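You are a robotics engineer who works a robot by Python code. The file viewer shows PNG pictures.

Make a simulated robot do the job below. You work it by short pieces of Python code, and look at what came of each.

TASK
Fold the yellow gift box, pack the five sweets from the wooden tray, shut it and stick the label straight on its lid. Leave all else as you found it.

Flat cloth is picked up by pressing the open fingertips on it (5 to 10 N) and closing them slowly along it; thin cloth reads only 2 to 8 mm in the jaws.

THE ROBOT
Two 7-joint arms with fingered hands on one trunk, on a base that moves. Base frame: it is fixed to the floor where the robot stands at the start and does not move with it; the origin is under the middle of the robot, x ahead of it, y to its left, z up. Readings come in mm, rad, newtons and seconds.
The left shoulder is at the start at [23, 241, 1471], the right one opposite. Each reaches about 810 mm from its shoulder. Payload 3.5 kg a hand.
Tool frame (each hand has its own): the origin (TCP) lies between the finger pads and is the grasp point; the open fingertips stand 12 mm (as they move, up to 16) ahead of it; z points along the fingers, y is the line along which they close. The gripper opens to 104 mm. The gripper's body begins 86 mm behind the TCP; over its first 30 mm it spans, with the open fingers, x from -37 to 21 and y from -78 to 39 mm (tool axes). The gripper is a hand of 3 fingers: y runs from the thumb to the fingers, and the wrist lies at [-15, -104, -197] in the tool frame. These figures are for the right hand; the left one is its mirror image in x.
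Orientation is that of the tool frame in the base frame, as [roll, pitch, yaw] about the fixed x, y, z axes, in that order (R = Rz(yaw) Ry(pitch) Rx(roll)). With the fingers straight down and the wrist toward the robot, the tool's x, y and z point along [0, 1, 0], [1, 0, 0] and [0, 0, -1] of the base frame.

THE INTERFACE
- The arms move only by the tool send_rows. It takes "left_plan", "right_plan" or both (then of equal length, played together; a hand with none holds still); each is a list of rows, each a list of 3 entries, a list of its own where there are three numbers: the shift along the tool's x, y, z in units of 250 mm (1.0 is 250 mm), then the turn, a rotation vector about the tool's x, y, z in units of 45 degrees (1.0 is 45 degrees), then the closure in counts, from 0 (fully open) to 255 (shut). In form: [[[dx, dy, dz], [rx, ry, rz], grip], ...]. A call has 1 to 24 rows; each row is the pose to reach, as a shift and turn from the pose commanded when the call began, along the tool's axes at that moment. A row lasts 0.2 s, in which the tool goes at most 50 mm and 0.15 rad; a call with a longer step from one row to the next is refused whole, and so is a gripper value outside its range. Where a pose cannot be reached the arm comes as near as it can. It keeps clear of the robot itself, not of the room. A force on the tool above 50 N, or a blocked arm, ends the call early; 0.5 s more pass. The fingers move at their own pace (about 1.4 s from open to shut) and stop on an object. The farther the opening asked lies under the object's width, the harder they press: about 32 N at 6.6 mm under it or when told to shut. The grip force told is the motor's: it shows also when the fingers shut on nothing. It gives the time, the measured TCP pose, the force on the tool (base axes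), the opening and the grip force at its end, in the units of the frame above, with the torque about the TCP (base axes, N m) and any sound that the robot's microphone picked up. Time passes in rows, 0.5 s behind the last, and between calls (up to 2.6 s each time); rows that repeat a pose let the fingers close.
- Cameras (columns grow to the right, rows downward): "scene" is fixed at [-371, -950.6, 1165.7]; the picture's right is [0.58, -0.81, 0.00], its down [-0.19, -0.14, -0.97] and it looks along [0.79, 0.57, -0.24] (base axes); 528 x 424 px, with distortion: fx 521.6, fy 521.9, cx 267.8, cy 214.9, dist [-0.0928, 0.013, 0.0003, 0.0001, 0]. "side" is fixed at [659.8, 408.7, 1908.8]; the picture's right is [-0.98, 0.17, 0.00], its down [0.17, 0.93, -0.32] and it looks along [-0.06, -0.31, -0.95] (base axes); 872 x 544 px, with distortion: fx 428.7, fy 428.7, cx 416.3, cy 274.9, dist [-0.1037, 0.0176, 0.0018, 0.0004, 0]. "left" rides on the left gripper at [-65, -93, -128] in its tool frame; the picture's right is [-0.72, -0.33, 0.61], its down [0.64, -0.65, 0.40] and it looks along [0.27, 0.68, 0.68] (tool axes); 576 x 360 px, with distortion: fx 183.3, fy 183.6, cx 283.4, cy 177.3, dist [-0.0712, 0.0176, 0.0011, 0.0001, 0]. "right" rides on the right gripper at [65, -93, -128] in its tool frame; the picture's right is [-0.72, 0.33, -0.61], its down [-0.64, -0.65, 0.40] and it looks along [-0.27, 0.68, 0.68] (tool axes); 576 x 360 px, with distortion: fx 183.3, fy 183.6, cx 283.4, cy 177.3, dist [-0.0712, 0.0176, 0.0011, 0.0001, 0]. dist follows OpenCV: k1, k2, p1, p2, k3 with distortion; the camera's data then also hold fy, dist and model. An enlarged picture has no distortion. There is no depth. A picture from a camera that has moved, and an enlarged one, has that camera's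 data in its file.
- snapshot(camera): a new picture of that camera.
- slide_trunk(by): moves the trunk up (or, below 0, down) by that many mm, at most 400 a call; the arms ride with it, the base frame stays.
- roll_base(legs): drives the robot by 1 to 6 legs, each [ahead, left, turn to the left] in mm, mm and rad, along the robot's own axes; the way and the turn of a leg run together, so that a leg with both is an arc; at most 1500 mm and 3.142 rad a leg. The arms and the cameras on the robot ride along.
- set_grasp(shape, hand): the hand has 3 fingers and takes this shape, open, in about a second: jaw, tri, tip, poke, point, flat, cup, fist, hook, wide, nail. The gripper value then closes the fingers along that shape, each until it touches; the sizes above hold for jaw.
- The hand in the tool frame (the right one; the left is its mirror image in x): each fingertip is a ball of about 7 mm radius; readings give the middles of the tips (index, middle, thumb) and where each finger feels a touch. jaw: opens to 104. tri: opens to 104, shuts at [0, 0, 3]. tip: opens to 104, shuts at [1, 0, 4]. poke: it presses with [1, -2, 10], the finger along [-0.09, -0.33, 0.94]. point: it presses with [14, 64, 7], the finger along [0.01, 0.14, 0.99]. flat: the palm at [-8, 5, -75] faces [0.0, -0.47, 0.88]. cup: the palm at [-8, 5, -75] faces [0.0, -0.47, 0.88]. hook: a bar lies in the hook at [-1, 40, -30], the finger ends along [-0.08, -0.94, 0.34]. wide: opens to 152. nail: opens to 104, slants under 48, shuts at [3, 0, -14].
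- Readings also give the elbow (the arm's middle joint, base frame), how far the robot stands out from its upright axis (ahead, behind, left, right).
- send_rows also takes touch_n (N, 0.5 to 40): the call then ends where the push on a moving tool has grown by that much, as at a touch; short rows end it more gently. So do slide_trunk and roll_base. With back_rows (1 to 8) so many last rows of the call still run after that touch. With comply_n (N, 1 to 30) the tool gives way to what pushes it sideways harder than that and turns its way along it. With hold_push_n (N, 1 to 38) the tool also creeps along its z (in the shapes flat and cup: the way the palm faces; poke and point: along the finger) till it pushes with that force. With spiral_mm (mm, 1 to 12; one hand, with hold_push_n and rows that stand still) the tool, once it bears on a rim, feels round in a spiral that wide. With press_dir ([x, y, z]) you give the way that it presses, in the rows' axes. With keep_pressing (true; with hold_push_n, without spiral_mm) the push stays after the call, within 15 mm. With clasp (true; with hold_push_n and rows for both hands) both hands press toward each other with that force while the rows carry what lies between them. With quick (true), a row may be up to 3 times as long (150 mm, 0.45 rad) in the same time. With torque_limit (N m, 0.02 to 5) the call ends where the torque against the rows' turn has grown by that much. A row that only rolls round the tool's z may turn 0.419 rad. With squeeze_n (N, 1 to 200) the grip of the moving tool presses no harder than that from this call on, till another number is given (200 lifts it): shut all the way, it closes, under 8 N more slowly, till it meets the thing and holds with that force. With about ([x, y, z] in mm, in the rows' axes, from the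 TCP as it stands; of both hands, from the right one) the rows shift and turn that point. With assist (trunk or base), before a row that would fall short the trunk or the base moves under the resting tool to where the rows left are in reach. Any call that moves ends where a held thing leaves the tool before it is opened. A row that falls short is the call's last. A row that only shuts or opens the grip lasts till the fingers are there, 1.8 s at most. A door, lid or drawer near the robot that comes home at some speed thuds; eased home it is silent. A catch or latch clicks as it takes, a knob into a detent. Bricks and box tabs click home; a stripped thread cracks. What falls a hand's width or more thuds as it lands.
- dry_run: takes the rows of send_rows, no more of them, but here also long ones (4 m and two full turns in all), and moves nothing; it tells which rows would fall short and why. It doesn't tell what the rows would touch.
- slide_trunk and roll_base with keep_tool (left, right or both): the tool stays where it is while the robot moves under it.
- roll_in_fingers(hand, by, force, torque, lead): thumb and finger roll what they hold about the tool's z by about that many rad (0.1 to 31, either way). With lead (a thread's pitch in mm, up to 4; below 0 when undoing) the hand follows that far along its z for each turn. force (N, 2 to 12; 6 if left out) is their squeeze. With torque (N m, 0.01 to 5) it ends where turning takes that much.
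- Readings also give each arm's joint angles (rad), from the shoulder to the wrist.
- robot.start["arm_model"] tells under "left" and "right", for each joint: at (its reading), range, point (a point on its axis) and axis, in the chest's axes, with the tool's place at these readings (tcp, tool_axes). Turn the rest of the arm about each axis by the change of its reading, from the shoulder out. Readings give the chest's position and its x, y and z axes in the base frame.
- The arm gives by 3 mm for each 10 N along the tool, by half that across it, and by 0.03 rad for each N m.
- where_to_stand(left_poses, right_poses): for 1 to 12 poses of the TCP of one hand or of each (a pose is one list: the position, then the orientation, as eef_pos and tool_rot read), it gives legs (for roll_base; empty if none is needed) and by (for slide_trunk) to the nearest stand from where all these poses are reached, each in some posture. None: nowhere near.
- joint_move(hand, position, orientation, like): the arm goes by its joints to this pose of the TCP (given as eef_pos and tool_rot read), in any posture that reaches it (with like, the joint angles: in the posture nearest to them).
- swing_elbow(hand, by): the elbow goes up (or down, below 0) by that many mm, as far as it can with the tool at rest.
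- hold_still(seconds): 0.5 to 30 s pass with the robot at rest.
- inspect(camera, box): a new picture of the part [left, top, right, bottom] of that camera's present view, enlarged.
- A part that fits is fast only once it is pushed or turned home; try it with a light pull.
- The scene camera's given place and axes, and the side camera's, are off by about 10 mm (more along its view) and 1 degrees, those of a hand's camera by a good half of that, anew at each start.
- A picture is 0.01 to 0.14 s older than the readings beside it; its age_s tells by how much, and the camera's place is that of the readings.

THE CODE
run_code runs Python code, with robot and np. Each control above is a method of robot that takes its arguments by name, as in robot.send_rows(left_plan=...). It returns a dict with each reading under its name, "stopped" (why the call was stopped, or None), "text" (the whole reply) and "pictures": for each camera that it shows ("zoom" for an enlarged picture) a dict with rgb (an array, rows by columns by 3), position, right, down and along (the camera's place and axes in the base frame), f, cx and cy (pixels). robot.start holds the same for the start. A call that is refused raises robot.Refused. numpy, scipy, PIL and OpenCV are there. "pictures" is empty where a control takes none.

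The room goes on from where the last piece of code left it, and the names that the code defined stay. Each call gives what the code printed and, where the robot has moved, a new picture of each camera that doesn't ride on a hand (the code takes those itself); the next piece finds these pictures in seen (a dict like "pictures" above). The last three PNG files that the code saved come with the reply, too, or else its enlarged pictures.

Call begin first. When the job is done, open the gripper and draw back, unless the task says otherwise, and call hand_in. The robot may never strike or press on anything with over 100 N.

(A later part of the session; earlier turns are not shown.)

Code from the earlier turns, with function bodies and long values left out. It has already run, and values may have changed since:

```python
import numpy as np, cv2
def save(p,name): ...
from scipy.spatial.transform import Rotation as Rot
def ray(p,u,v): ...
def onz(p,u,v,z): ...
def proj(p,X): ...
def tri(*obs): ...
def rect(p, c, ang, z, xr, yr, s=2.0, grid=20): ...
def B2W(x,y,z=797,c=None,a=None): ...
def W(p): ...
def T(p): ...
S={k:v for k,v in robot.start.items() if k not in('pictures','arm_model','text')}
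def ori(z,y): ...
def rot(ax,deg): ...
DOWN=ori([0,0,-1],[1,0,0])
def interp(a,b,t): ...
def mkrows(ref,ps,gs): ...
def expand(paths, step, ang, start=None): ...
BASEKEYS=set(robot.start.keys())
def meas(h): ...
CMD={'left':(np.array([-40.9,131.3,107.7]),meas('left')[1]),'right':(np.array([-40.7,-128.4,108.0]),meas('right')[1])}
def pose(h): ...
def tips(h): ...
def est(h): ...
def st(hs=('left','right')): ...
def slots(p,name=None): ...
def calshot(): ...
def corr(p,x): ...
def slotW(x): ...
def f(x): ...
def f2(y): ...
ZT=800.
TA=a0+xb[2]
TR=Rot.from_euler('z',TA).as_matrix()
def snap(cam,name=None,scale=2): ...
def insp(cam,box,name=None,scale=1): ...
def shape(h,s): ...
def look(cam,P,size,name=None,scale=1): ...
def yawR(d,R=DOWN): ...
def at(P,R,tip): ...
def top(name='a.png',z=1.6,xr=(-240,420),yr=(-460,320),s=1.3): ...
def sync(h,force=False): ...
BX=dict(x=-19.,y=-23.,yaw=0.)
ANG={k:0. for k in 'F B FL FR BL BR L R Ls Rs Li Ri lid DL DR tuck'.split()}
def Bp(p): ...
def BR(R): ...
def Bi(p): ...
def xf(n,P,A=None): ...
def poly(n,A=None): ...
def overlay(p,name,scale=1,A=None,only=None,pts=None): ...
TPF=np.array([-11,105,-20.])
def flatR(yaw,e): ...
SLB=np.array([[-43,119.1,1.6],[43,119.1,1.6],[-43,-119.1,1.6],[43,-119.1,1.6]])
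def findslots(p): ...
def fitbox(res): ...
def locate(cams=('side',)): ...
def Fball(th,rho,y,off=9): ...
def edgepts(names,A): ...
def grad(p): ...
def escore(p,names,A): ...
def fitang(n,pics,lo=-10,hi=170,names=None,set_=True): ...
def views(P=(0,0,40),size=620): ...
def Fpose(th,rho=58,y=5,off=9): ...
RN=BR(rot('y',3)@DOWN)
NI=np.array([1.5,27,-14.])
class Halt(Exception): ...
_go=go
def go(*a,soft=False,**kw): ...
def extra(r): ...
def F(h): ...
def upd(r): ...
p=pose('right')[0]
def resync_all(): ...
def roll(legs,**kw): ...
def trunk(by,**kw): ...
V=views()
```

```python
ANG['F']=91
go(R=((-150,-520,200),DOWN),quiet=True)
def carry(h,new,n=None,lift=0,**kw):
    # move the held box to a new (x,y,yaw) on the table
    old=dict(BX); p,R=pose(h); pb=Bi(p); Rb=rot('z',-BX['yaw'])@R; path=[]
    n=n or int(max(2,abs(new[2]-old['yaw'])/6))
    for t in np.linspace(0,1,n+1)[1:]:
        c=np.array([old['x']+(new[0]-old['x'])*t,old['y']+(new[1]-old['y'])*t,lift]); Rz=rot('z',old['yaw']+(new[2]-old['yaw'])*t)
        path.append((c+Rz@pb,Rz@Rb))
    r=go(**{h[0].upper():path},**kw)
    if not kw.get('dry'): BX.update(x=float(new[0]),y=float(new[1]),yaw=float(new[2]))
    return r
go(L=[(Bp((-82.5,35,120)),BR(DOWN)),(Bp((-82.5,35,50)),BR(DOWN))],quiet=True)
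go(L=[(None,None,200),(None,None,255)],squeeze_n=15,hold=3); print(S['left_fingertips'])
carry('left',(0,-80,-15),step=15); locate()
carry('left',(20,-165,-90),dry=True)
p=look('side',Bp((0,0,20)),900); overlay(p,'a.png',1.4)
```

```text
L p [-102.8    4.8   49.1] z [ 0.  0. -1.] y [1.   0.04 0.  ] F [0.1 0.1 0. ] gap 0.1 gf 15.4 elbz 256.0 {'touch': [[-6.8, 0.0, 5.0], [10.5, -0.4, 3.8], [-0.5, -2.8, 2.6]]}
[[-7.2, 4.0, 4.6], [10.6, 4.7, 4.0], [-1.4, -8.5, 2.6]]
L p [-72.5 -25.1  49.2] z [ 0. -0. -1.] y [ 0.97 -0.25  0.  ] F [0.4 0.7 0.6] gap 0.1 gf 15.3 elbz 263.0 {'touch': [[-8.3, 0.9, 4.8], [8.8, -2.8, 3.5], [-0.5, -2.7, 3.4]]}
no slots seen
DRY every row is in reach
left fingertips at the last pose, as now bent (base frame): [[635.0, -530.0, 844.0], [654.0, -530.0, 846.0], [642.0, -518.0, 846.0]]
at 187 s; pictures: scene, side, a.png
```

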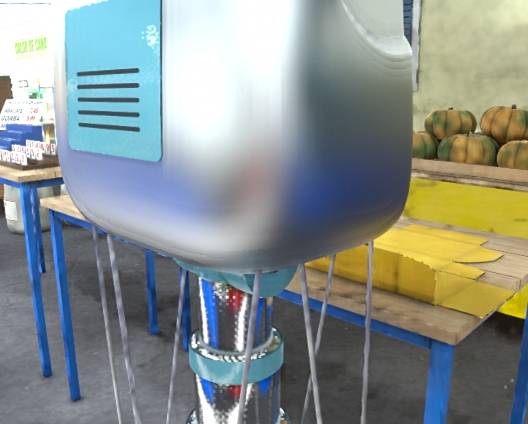

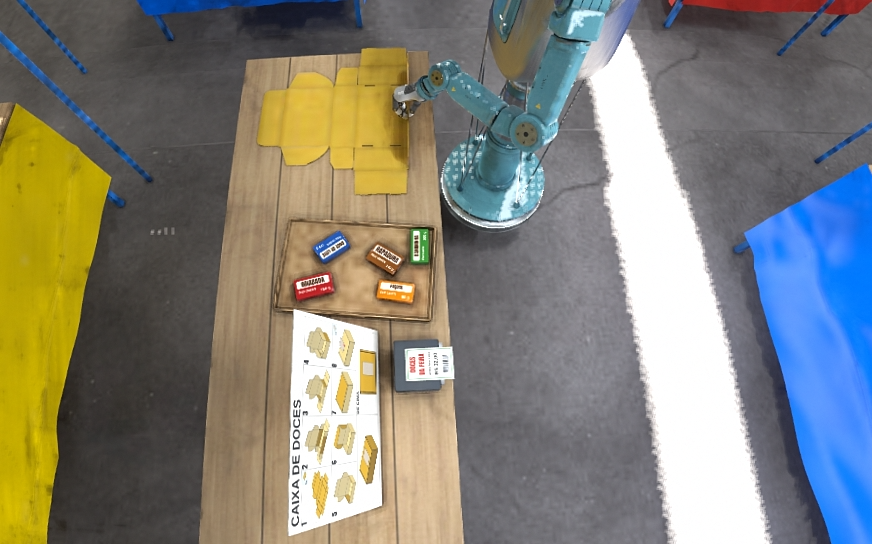

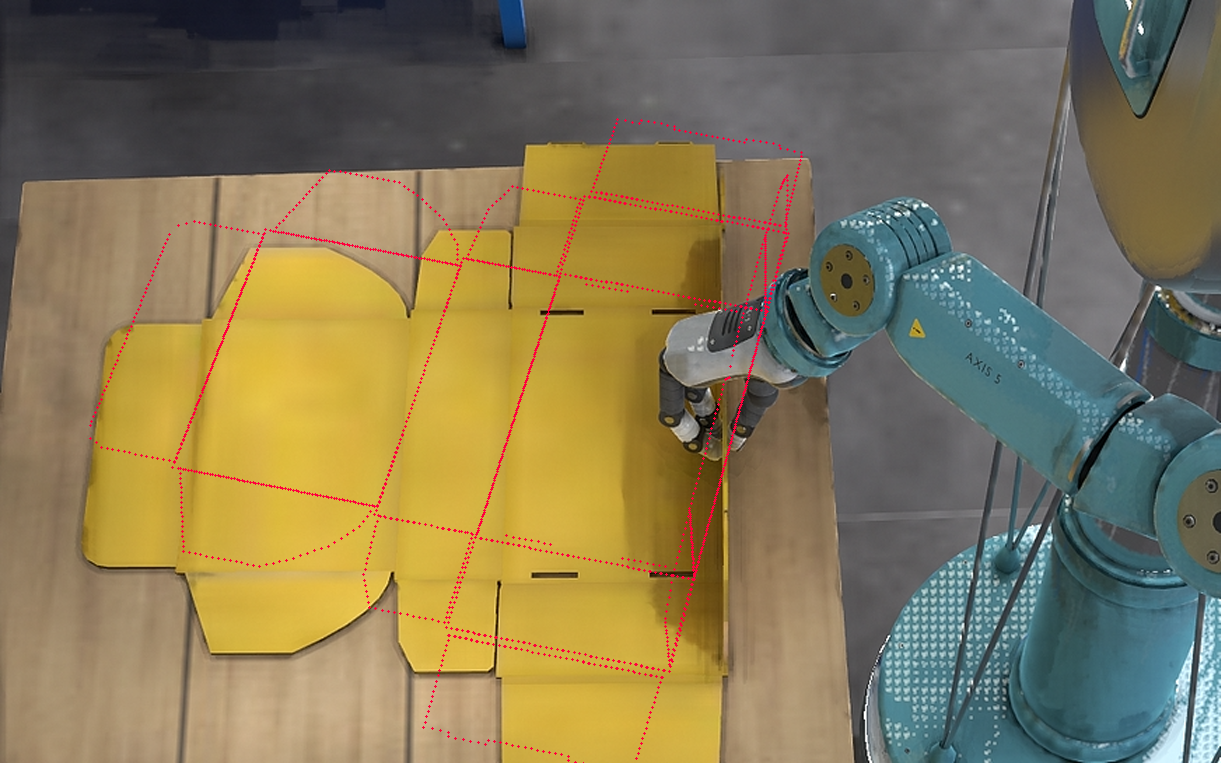

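```python
def blobs(p,c,half=260):
    s=2.0; im=rect(p,W([c[0],c[1],0]),TA,ZT+1.6,(-half,half),(-half,half),s=s,grid=0).astype(np.float32)
    R_=im[:,:,0]; bg=cv2.morphologyEx(R_,cv2.MORPH_CLOSE,np.ones((25,25),np.uint8))
    m=(R_<0.66*bg).astype(np.uint8); n,lab,stt,cen=cv2.connectedComponentsWithStats(m); out=[]
    for j in range(1,n):
        if not 150<stt[j,4]<1100: continue
        v,u=np.nonzero(lab==j); (cx,cy),(w,h),a=cv2.minAreaRect(np.c_[u,v].astype(np.float32))
        if 57<max(w,h)<76 and min(w,h)<17:
            P=np.c_[c[0]+half-v/s,c[1]+half-u/s]; d=np.linalg.svd(P-P.mean(0),full_matrices=False)[2][0]; out.append((P.mean(0),d))
    return out
def relocate(cams=('side',),tol=40):
    bl=[]
    for c in cams: bl+=blobs(look(c,Bp((0,0,0)),600) if c in('side','scene') else snap(c),(BX['x'],BX['y']))
    best=None
    for P,d in bl:
        yw=np.degrees(np.arctan2(d[1],d[0])); yw=(yw-BX['yaw']+90)%180-90+BX['yaw']
        if abs(yw-BX['yaw'])>tol: continue
        Rm=rot('z',yw)[:2,:2]
        for s in SLB:
            t=P-Rm@s[:2]; res=[(q,np.r_[Q,1.6]) for q in SLB for Q,_ in bl if np.linalg.norm(Rm@q[:2]+t-Q)<14]
            sc=len(res)-np.linalg.norm(t-[BX['x'],BX['y']])/500
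            if best is None or sc>best[0]: best=(sc,res,yw)
    if best is None: print('no slots'); return
    BX['yaw']=best[2]; fitbox(best[1])
relocate()
shape('right','poke'); print(S['right_fingertips'])
TPK=np.array([1.5,1,3.5])
Rr=yawR(55)
go(R=[((-60,-300,170),Rr),(at(Bp((-62,-100,120)),Rr,TPK),Rr),(at(Bp((-62,-100,55)),Rr,TPK),Rr)],dry=True)
p=look('side',Bp((0,0,20)),900); overlay(p,'a.png',1.2)
```

```text
box {'x': 7.1, 'y': -63.0, 'yaw': -1.8} 4 res 0.1
[[1.6, 2.9, 3.9], [-8.1, -3.8, -42.0], [13.5, 2.1, -36.1]]
DRY every row is in reach
right fingertips at the last pose, as now bent (base frame): [[522.0, -587.0, 855.0], [525.0, -599.0, 901.0], [513.0, -580.0, 895.0]]
at 188 s; pictures: scene, side, a.png
```

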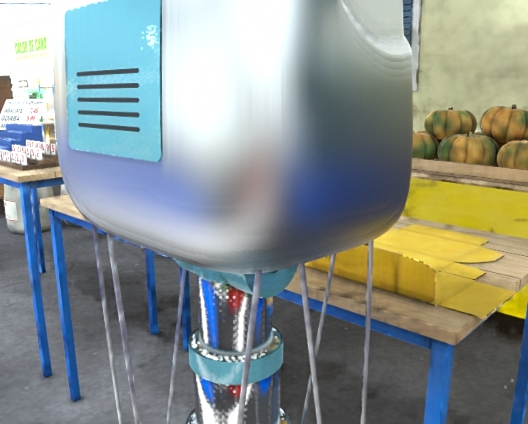

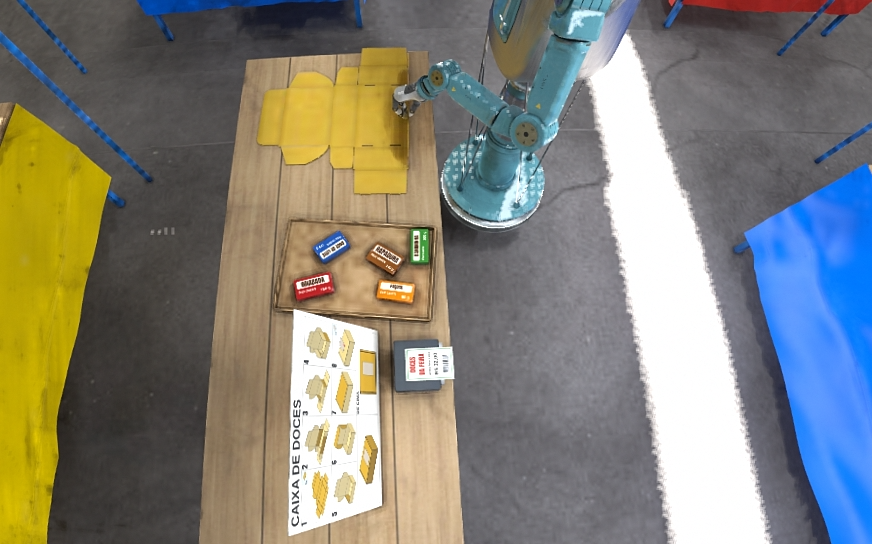

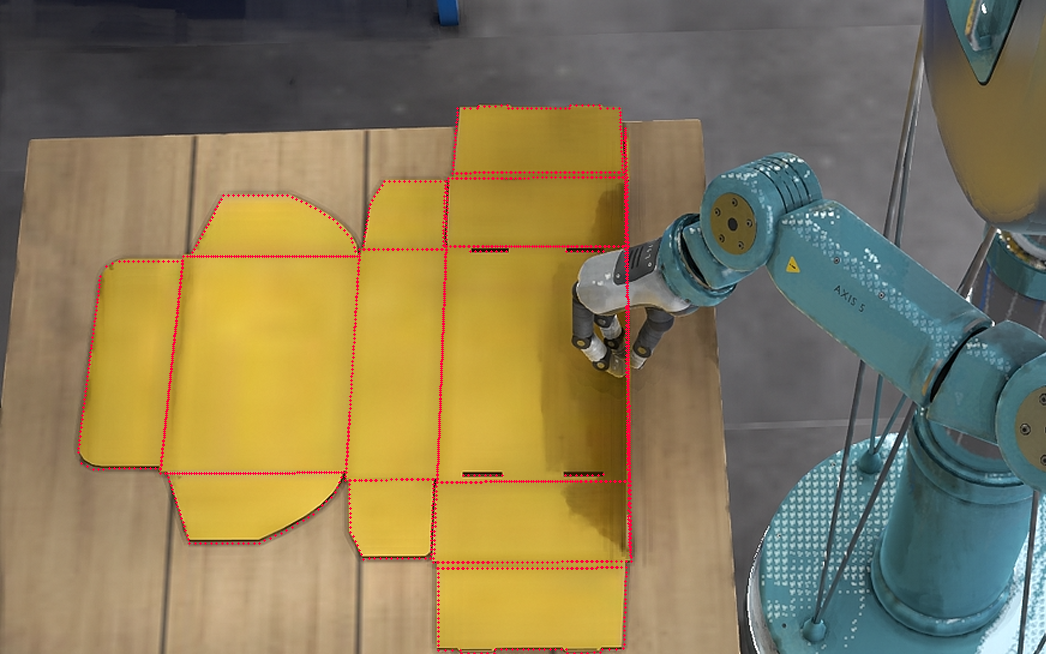

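```python
go(R=[((-60,-300,170),Rr),(at(Bp((-62,-100,120)),Rr,TPK),Rr),(at(Bp((-62,-100,60)),Rr,TPK),Rr),(at(Bp((-73,-100,60)),Rr,TPK),Rr)],quiet=True)
pL=Bi(pose('left')[0]); print(pL)
def turn2(new,ry,lyoff=(0,0),dry=False,pR=(-73,-100,60),n=None):
    old=dict(BX); Lp=[];Rp=[]; n=n or int(max(2,abs(new[2]-old['yaw'])/5))
    for t in np.linspace(0,1,n+1)[1:]:
        yw=old['yaw']+(new[2]-old['yaw'])*t
        c=np.array([old['x']+(new[0]-old['x'])*t,old['y']+(new[1]-old['y'])*t,0]); Rz=rot('z',yw)
        Lp.append((c+Rz@pL,yawR(yw+lyoff[0]+(lyoff[1]-lyoff[0])*t))); R_=yawR(ry[0]+(ry[1]-ry[0])*t); Rp.append((at(c+Rz@np.array(pR),R_,TPK),R_))
    go(L=Lp,R=Rp,dry=dry,step=15)
    if not dry: BX.update(x=float(new[0]),y=float(new[1]),yaw=float(new[2]))
turn2((25,-110,-45),(55,25),(-13,0),dry=True)
turn2((25,-110,-45),(55,25),(-13,0))
relocate()
turn2((25,-165,-90),(25,0),dry=True)
p=look('side',Bp((0,0,20)),1000); overlay(p,'a.png',1.2)
```

```text
[-79.8  34.9  49.5]
DRY every row is in reach
left fingertips at the last pose, as now bent (base frame): [[586.0, -475.0, 845.0], [600.0, -462.0, 845.0], [584.0, -460.0, 846.0]]
right fingertips at the last pose, as now bent (base frame): [[485.0, -552.0, 861.0], [485.0, -564.0, 911.0], [481.0, -550.0, 905.0]]
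L p [ -6.9 -29.2  49.1] z [ 0. -0. -1.] y [ 0.71 -0.71  0.  ] F [ 0.4  0.3 -0.5] gap 0.1 gf 15.6 elbz 309.0 {'touch': [[-7.7, 0.1, 3.9], [11.7, 0.2, 3.9], [-0.3, -3.2, 3.3]]}
R p [ -98.9 -131.5   64.4] z [ 0.01  0.   -1.  ] y [0.91 0.42 0.01] F [0.4 0.7 1. ] gap 0.0 gf 0.1 elbz 240.0 
box {'x': 23.7, 'y': -111.2, 'yaw': -46.1} 2 res 0.1
DRY every row is in reach
left fingertips at the last pose, as now bent (base frame): [[640.0, -533.0, 845.0], [659.0, -536.0, 844.0], [649.0, -522.0, 846.0]]
right fingertips at the last pose, as now bent (base frame): [[513.0, -518.0, 861.0], [507.0, -528.0, 911.0], [510.0, -514.0, 905.0]]
at 194 s; pictures: scene, side, a.png
```

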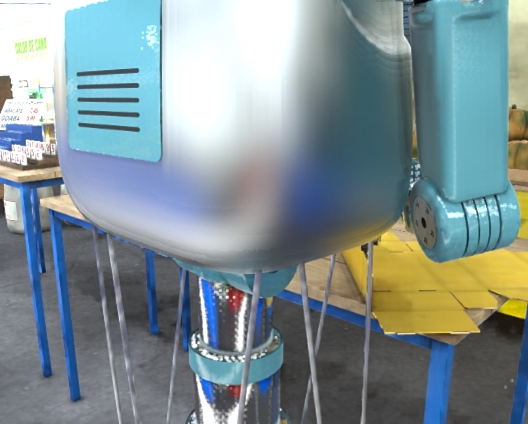

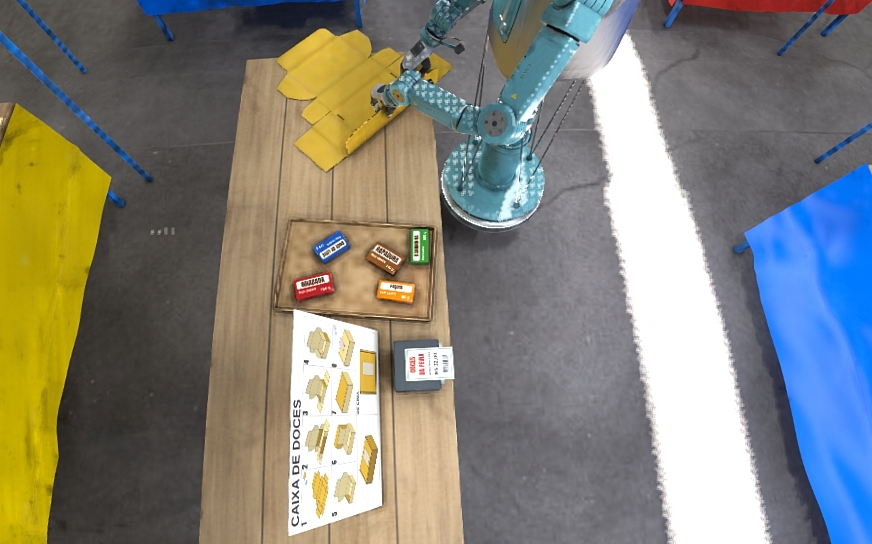

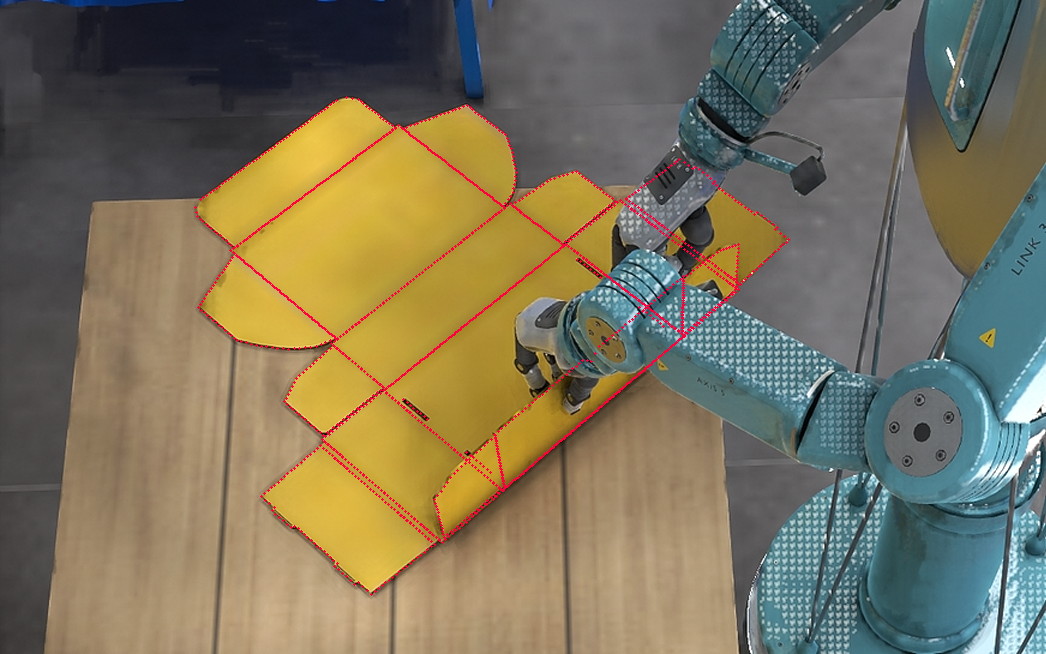

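```python
turn2((10,-160,-70),(25,5))
go(R=[(pose('right')[0]+rot('z',BX['yaw'])@[8,0,0],None),(pose('right')[0]+rot('z',BX['yaw'])@[8,0,70],None),((-130,-450,170),DOWN)],quiet=True)
go(L=(None,None,50),quiet=True)
go(L=(pose('left')[0]+[0,0,60],None),quiet=True)
shape('right','flat')
relocate()
FD=np.array([0,0.82,0.572]); FN=np.array([0,-0.572,0.82])   # finger direction and pad normal in the tool frame (flat)
def flatO(d,n):
    d=np.array(d,float);d/=np.linalg.norm(d);n=np.array(n,float);n=n-d*(n@d);n/=np.linalg.norm(n)
    return np.stack([np.cross(d,n),d,n],1)@np.stack([np.cross(FD,FN),FD,FN],1).T
def Bpose(th,rho=108,y=-45,off=9,app=22,lead=15):
    t=np.radians(th); u=np.array([np.cos(t),0,np.sin(t)]); n=np.array([-np.sin(t),0,np.cos(t)])
    P=np.array([82,y,1.])+rho*u-off*n
    d=np.array([0,1.,0])+np.tan(np.radians(app))*n-np.tan(np.radians(lead))*u
    R=BR(flatO(d,n)); return (at(Bp(P),R,TPF),R)
def wrist(h,ps): return ps[0]+ps[1]@np.array([-15 if h=='right' else 15,-104,-197])
for th in (-10,0,30,60,90,120): print(th,wrist('right',Bpose(th)))
o=lambda ps:list(W(ps[0]))+list(Rot.from_matrix(TR@ps[1]).as_euler('xyz'))
print(robot.where_to_stand(right_poses=[o(Bpose(t)) for t in(-10,30,60,90,120)])['text'])
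go(R=[((-200,-520,60),flatO([1,.3,0],[0,1,0])),Bpose(-15,y=-200)]+[Bpose(t) for t in range(-15,121,15)],dry=True)
```

```text
L p [ 15.2 -73.8  48.3] z [ 0. -0. -1.] y [ 0.34 -0.94  0.  ] F [ 0.3 -1.4  0.2] gap 0.1 gf 15.4 elbz 327.0 {'touch': [[-8.6, -0.6, 4.4], [11.2, 0.0, 4.5], [-1.3, -3.1, 2.9]]}
R p [-109.8 -126.2   63.8] z [ 0. -0. -1.] y [1.   0.09 0.  ] F [ 0.2 -0.5 -0.2] gap 0.0 gf 0.1 elbz 239.0 
box {'x': 7.6, 'y': -159.5, 'yaw': np.float64(-71.2)} 1 res 0.0
-10 [-187.7 -462.5 -158. ]
0 [-179.5 -486.6 -131. ]
30 [-165.5 -527.8  -29.5]
60 [-169.7 -515.5   80. ]
90 [-190.9 -453.   168.5]
120 [-223.5 -356.9  212. ]
legs: [[-75.0, -150.0, 0.0]]
by: -300.0
DRY right hand would fall short: row 7, 8, 9, 10, 11, 12, 13, 14, 15, 16, 17, 18 (row 7: the arm is stretched; short by 10.0 mm and 0.244 rad; another posture of the arm reaches the last pose; with assist the robot looks for a place from which the rows are in reach)
right fingertips at the last pose, as now bent (base frame): [[541.0, -627.0, 917.0], [545.0, -633.0, 895.0], [506.0, -627.0, 964.0]]
at 202 s; pictures: scene, side, 253_zoom.png
```

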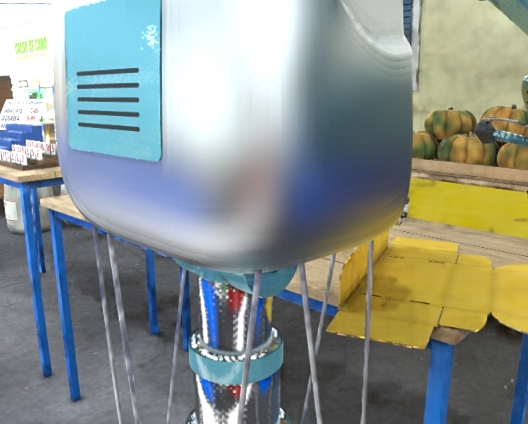

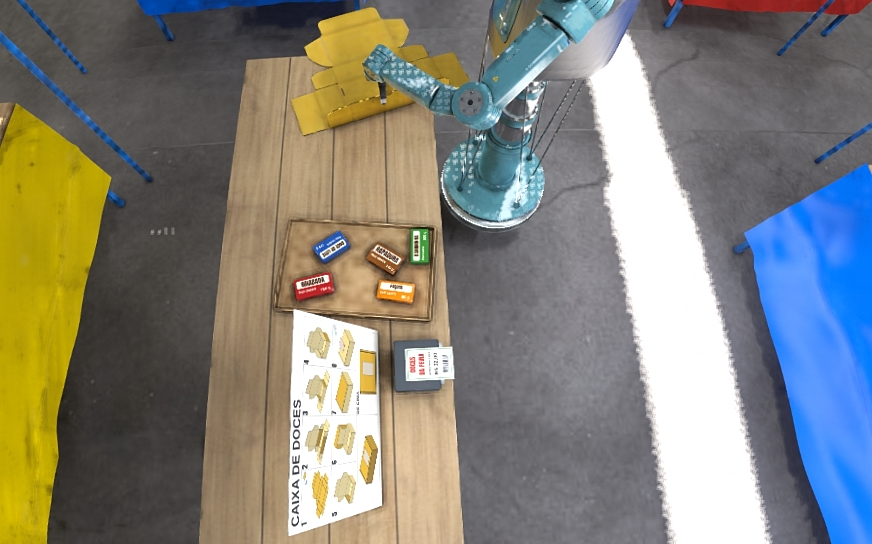

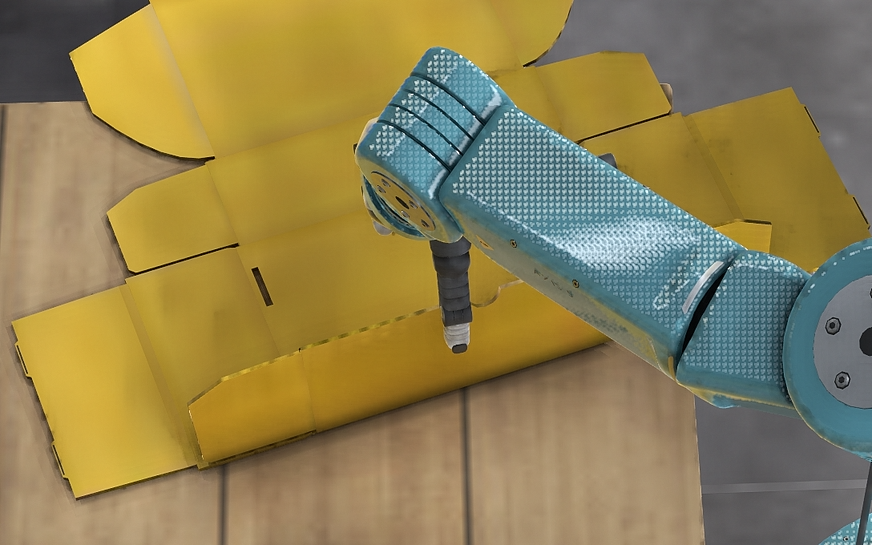

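```python
go(L=((-20,60,170),yawR(-20)),R=((-130,-500,230),DOWN),quiet=True)
roll([[-25,-70,0]])
trunk(-110)
relocate()
FD=np.array([0,0.78,0.626]); FN=np.array([0,-0.626,0.78])
def Bpose(th,rho=112,y=-50,off=9):
    t=np.radians(th); u=np.array([np.cos(t),0,np.sin(t)]); n=np.array([-np.sin(t),0,np.cos(t)])
    P=np.array([82,y,1.])+rho*u-off*n
    ps=np.radians(np.interp(th,[0,15,60],[30,30,58])); e=np.radians(np.interp(th,[0,20,60,120],[-8,-4,15,35]))
    d=[-np.sin(ps)*np.cos(e),np.cos(ps)*np.cos(e),-np.sin(e)]
    R=BR(flatO(d,[0,0,-1])); return (at(Bp(P),R,TPF),R)
for th in (-10,0,30,60,90,120): print(th,wrist('right',Bpose(th)))
pre=Bpose(-12,y=-240,rho=190)
up=(pre[0]+[0,-30,130],pre[1])
go(R=[up,pre,Bpose(-12)]+[Bpose(t) for t in range(0,121,15)],dry=True)
RHB=BR(yawR(45))
go(L=[(Bp((-25,-30,130)),RHB),(Bp((-25,-30,14)),RHB)],dry=True)
p=look('side',Bp((0,0,20)),1000); overlay(p,'a.png',1.2); st()
```

```text
chest [-469.5 -226.9  536.1] [88.1, -602.9, -0.13] None
chest [-448.  -227.9  428.4] None
box {'x': 6.8, 'y': -161.1, 'yaw': -70.5} 3 res 2.0
-10 [-150.4 -567.1  -58.3]
0 [-149.3 -570.2  -39. ]
30 [-117.3 -587.    60. ]
60 [ -44.6 -572.5  171.3]
90 [ -59.1 -503.7  235.3]
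120 [ -72.8 -425.4  265.5]
DRY every row is in reach
right fingertips at the last pose, as now bent (base frame): [[518.0, -643.0, 906.0], [543.0, -641.0, 901.0], [478.0, -671.0, 925.0]]
DRY every row is in reach
left fingertips at the last pose, as now bent (base frame): [[589.0, -611.0, 810.0], [598.0, -597.0, 810.0], [509.0, -553.0, 811.0]]
L p [-44.6  -9.2  61.9] z [ 0. -0. -1.] y [ 0.94 -0.34  0.  ] F [ 0.8 -0.4  0. ] gap 86.3 gf 0.1 elbz 233.0 
R p [-153.6 -570.   116.6] z [-0.01  0.   -1.  ] y [ 1.   -0.01 -0.01] F [-0.8  1.3 -0.4] gap 0.0 gf 0.0 elbz 256.0
at 207 s; pictures: scene, side, a.png
```

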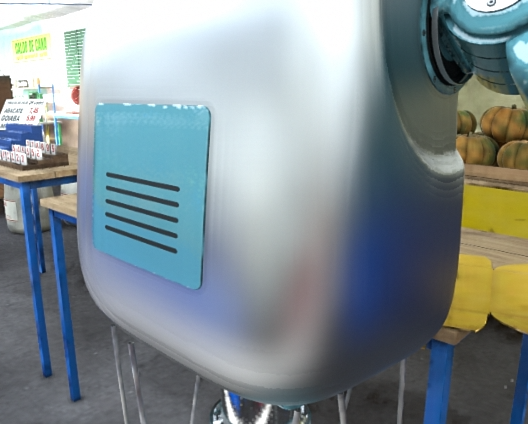

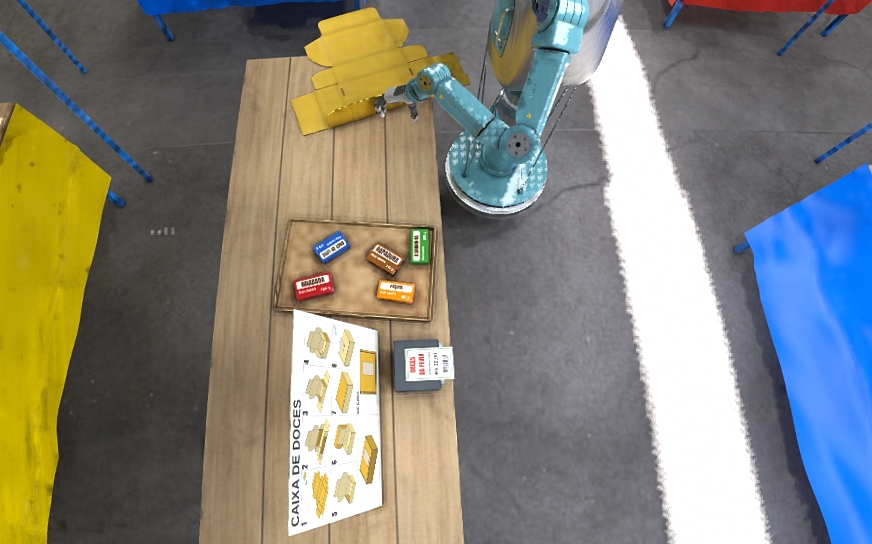

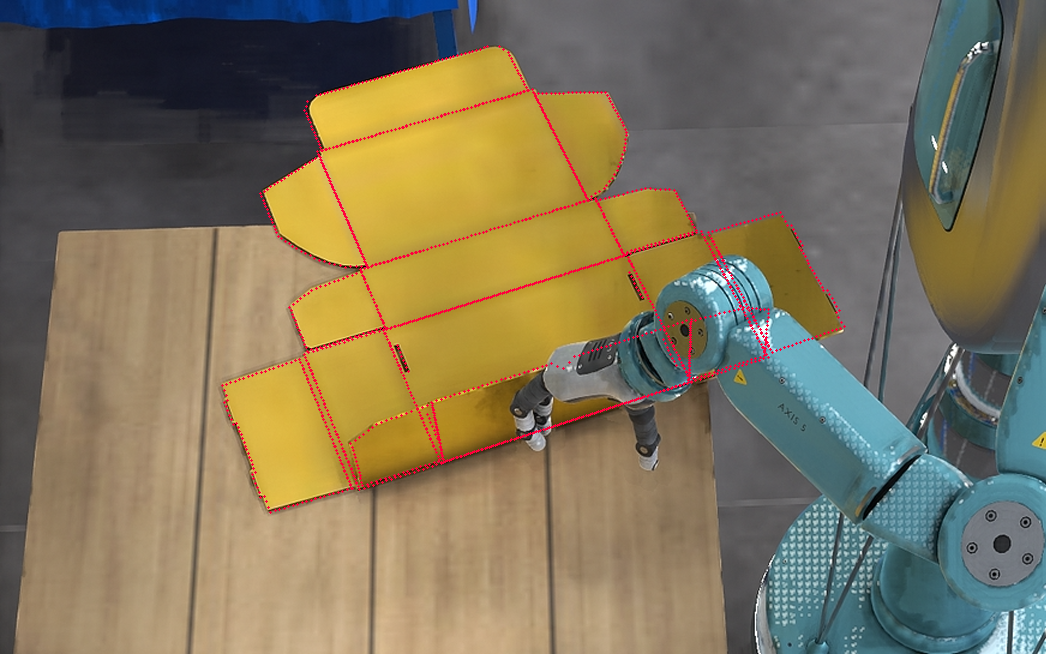

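```python
def hold(h,P,R,force=18,z0=22):
    key=h[0].upper()
    go(**{key:((P[0],P[1],z0),R)},quiet=True)
    go(**{key:((P[0],P[1],0),R)},step=5,touch_n=3,quiet=True)
    for i in range(5):
        f=F(h)[2]
        if i and abs(f-force)<3: break
        go(**{key:(pose(h)[0]+[0,0,-np.clip((force-f)/2.3,-5,5)],R)},hold=2,quiet=True)
    st([h])
RHB=BR(yawR(45))@rot('x',0)
go(L=[(pose('left')[0]+[0,0,75],None),(Bp((-29,-30,135)),RHB)],quiet=True)
hold('left',Bp((-29,-30,0)),RHB); print([Bi(t) for t in tips('left')])
pre=Bpose(-12,y=-250,rho=200); up=(pre[0]+[0,-30,130],pre[1]); print(pre[0]+pre[1]@TPF)
go(R=[up,pre]); print([Bi(t) for t in tips('right')])
snap('right','a.png',2); p=snap('left'); overlay(p,'b.png',2)
```

```text
L p [ -30.8 -145.8   14.2] z [ 0. -0. -1.] y [ 0.9  -0.43  0.  ] F [ 0.5 -0.1 -0.1] gap 86.2 gf 0.1 elbz 179.0 {'touch': [None, [7.8, 50.9, 10.8], None]}
STOPPED stopped in row 4 (left hand): the force on the tool changed by as much as was asked; the commanded pose now lies on the row's line, as far along as the tool got
L p [ -29.1 -146.1   13.3] z [ 0.01 -0.   -1.  ] y [ 0.91 -0.43  0.01] F [ 0.8 -0.6 16.1] gap 76.8 gf 0.5 elbz 181.0 {'touch': [None, [8.7, 44.7, 10.3], [-2.5, -50.1, 11.1]]}
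[array([11.3,  1.3, 10.2]), array([-2.9, 10.4, 11.6]), array([-58.3, -60.9,   9.8])]
[-136.8 -504.5  -49.4]
R p [-182.6 -541.5 -138.8] z [ 0.47  0.55 -0.68] y [0.44 0.52 0.73] F [0.4 0.  0.3] gap 0.0 gf 0.0 elbz 169.0 
[array([ 260.7, -270.5,  -51.7]), array([ 275.3, -248.9,  -48.8]), array([ 258.1, -321.5,  -65.5])]
at 217 s; pictures: scene, side, a.png, b.png
```

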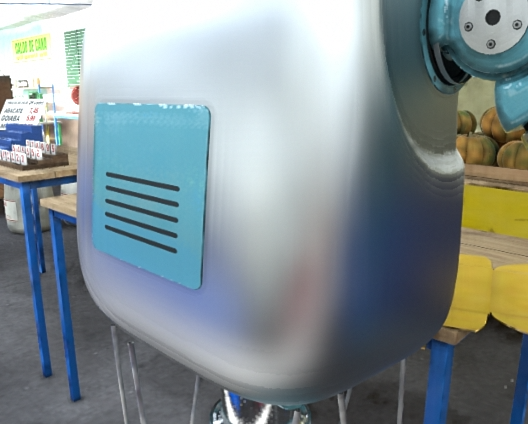

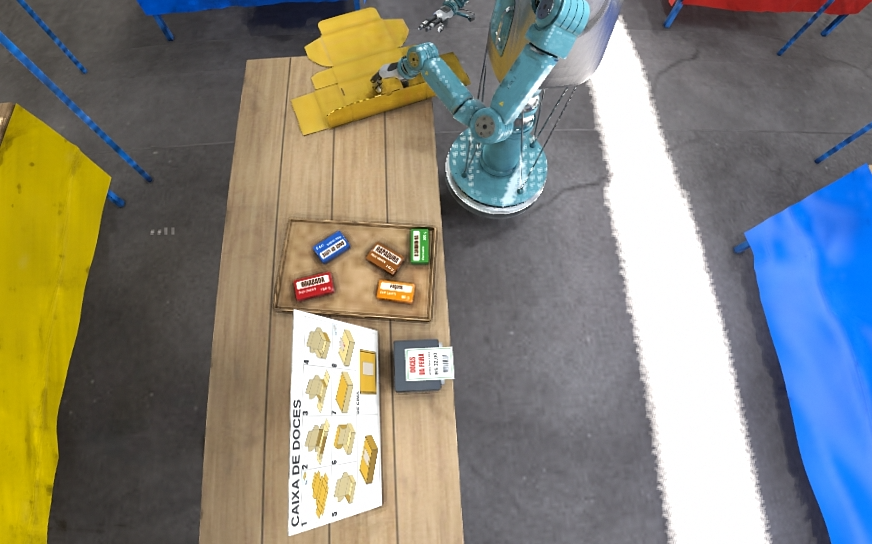

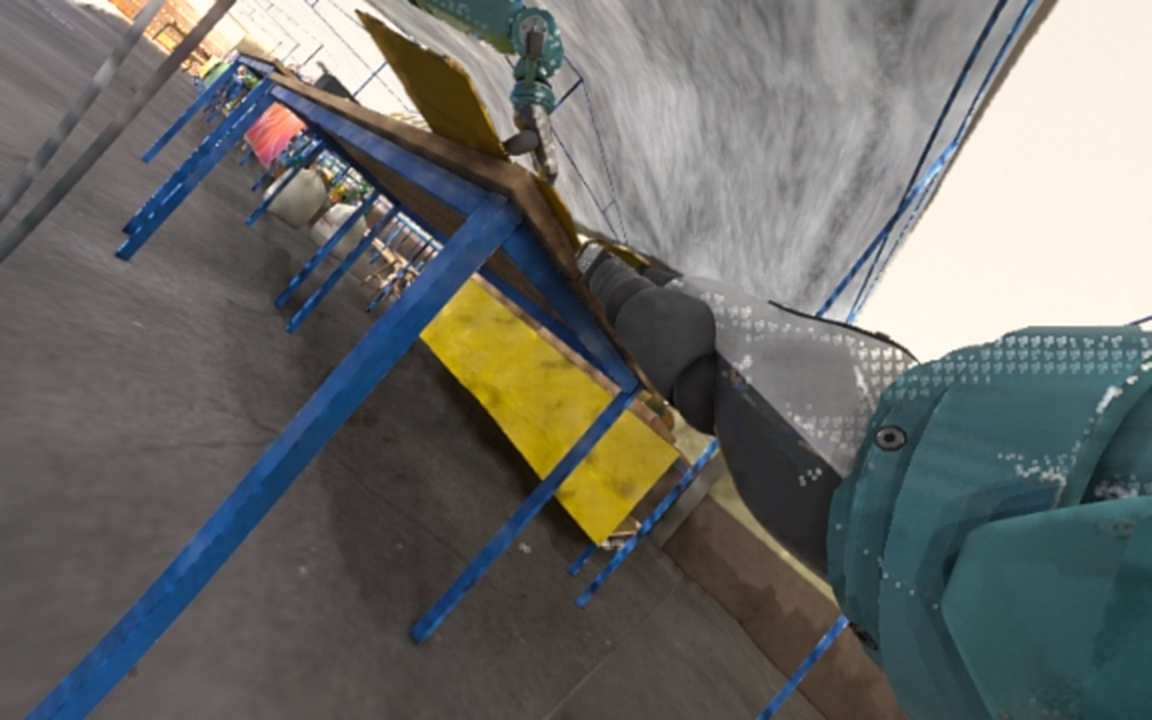

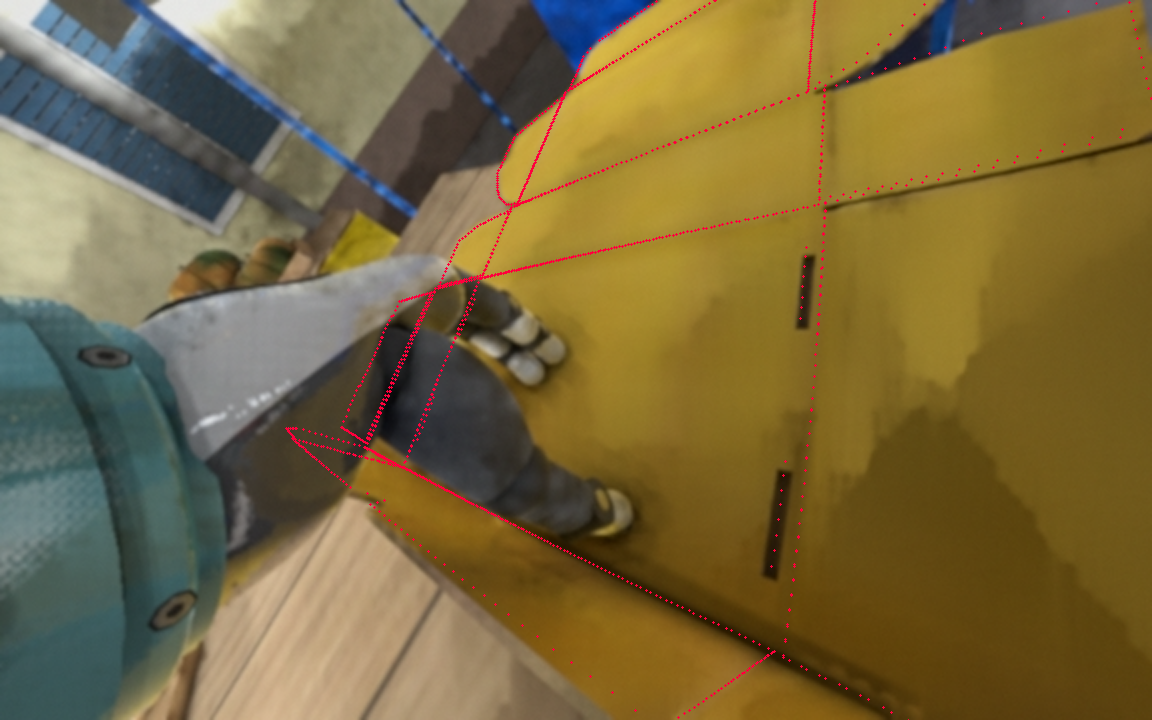

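```python
go(L=(pose('left')[0]+[0,0,-1.5],None),quiet=True)
go(R=Bpose(-13),step=25)
for a,b in[(-10,11),(15,41),(45,71)]:
    go(R=[Bpose(t) for t in range(a,b,5)],hold=2); print('   left F',F('left'))
p=snap('left'); q=look('side',Bp((60,0,80)),1000)
fitang('B',[p,q],lo=40,hi=90,names=['B','BL','BR']); fitang('lid',[p,q],lo=-15,hi=25,names=['lid','DL','DR','tuck'])
overlay(p,'a.png',2); overlay(q,'b.png',1.2)
```

```text
R p [ -23.4 -393.5 -125.3] z [ 0.47  0.55 -0.69] y [0.44 0.52 0.73] F [-0.3  0.1 -0.3] gap 0.0 gf 0.1 elbz 159.0 
R p [ -24.2 -399.8  -79. ] z [ 0.45  0.54 -0.71] y [0.47 0.54 0.7 ] F [ 0.4 -0.1 -1.6] gap 0.0 gf 0.0 elbz 173.0 {'touch': [None, [-5.8, 109.2, -25.2], None]}
   left F [ 1.9 -0.8 19.4]
R p [ -24.5 -407.7  -10.6] z [ 0.23  0.49 -0.84] y [0.36 0.76 0.54] F [ 0.5 -1.  -3.4] gap 96.3 gf 0.0 elbz 250.0 {'touch': [[15.7, 103.8, -22.8], None, None]}
   left F [ 2.6 -1.  19.5]
R p [ -28.9 -387.4   47.4] z [ 0.08  0.35 -0.94] y [0.21 0.91 0.35] F [ 1.  -2.  -0.7] gap 0.0 gf 0.0 elbz 320.0 {'touch': [[16.6, 105.3, -26.6], None, None]}
   left F [ 2.1 -1.  19. ]
B = 69.0 score 3.32 next (np.float64(75.0), np.float64(3.14)) per pic [69. 74.]
lid = 6.0 score 3.45 next (np.float64(12.0), np.float64(2.2)) per pic [5. 6.]
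at 227 s; pictures: scene, side, a.png, b.png
```

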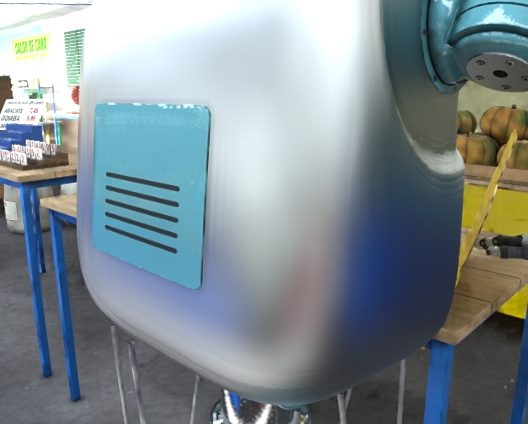

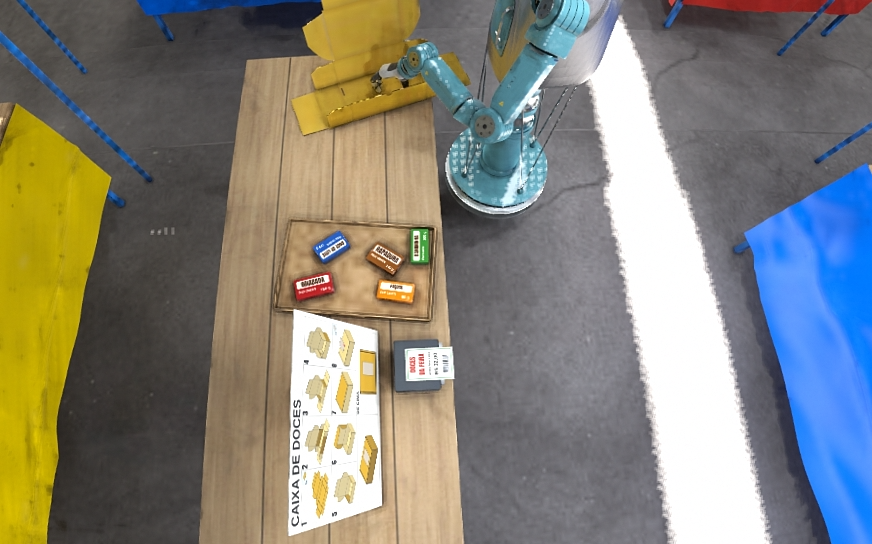

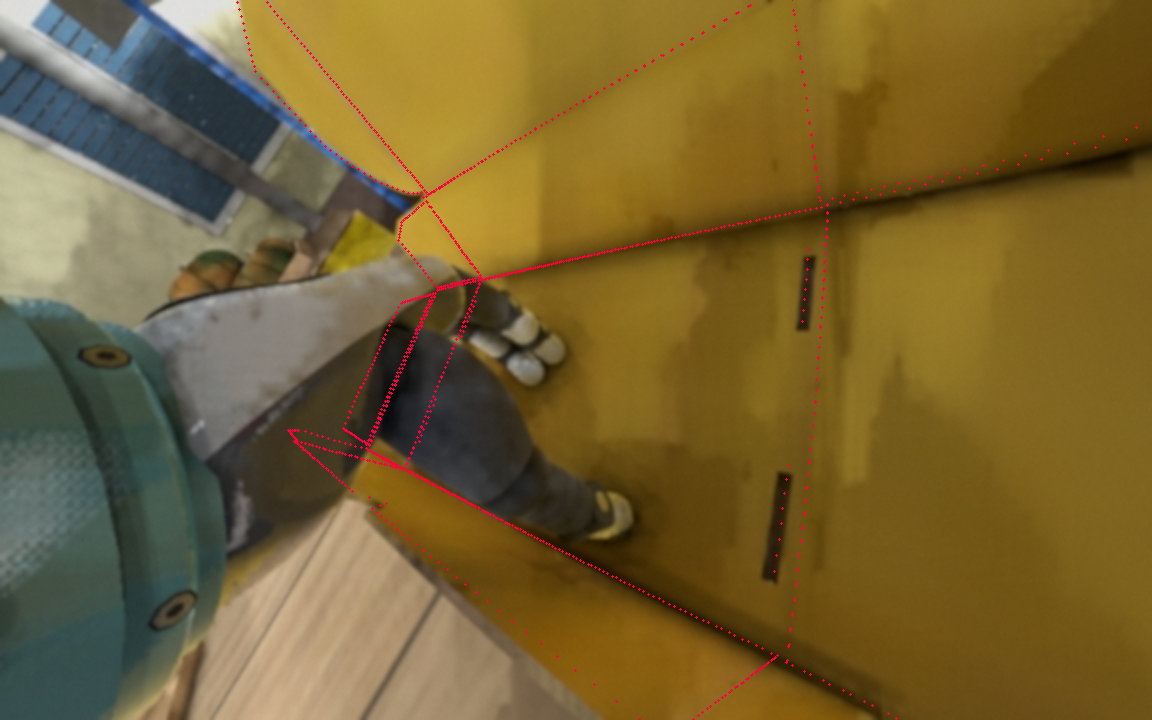

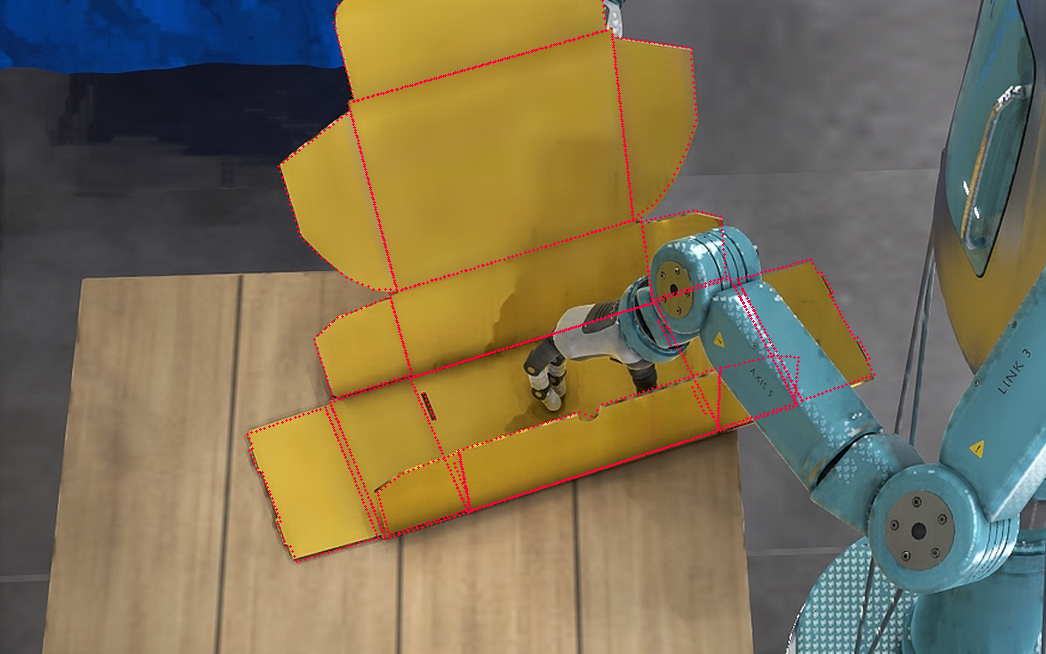

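```python
go(R=[Bpose(t,rho=np.interp(t,[70,88],[112,64]),y=-40,off=12) for t in np.arange(70,91,3)],hold=2); print('   left F',F('left'))
go(R=[Bpose(t,rho=64,y=-40,off=12) for t in np.arange(94,113,3)],hold=2); print('   left F',F('left'))
p=snap('left'); q=look('side',Bp((30,0,120)),1000)
ANG['lid']=0
fitang('B',[p,q],lo=95,hi=130,names=['B','BL','BR','lid','DL','DR','tuck']); fitang('lid',[p,q],lo=-15,hi=25,names=['lid','DL','DR','tuck'])
overlay(p,'a.png',2); overlay(q,'b.png',1.2)
```

```text
R p [ -28.8 -355.8   23. ] z [ 0.06  0.27 -0.96] y [0.21 0.94 0.28] F [ 0.4 -3.2  4.8] gap 0.0 gf 0.1 elbz 321.0 {'touch': [[16.4, 106.2, -28.6], None, None]}
   left F [ 2.7 -0.5 18.5]
R p [ -41.  -336.5   36.5] z [ 0.03  0.13 -0.99] y [0.22 0.97 0.14] F [ 0.8 -0.6  6.1] gap 0.0 gf 0.0 elbz 379.0 {'touch': [[14.7, 105.4, -24.8], None, None]}
   left F [ 2.6 -0.7 18.6]
B = 109.0 score 3.41 next (np.float64(129.0), np.float64(1.67)) per pic [108. 109.]
lid = -1.0 score 4.12 next (np.float64(24.0), np.float64(1.41)) per pic [-1. -1.]
at 232 s; pictures: scene, side, a.png, b.png
```

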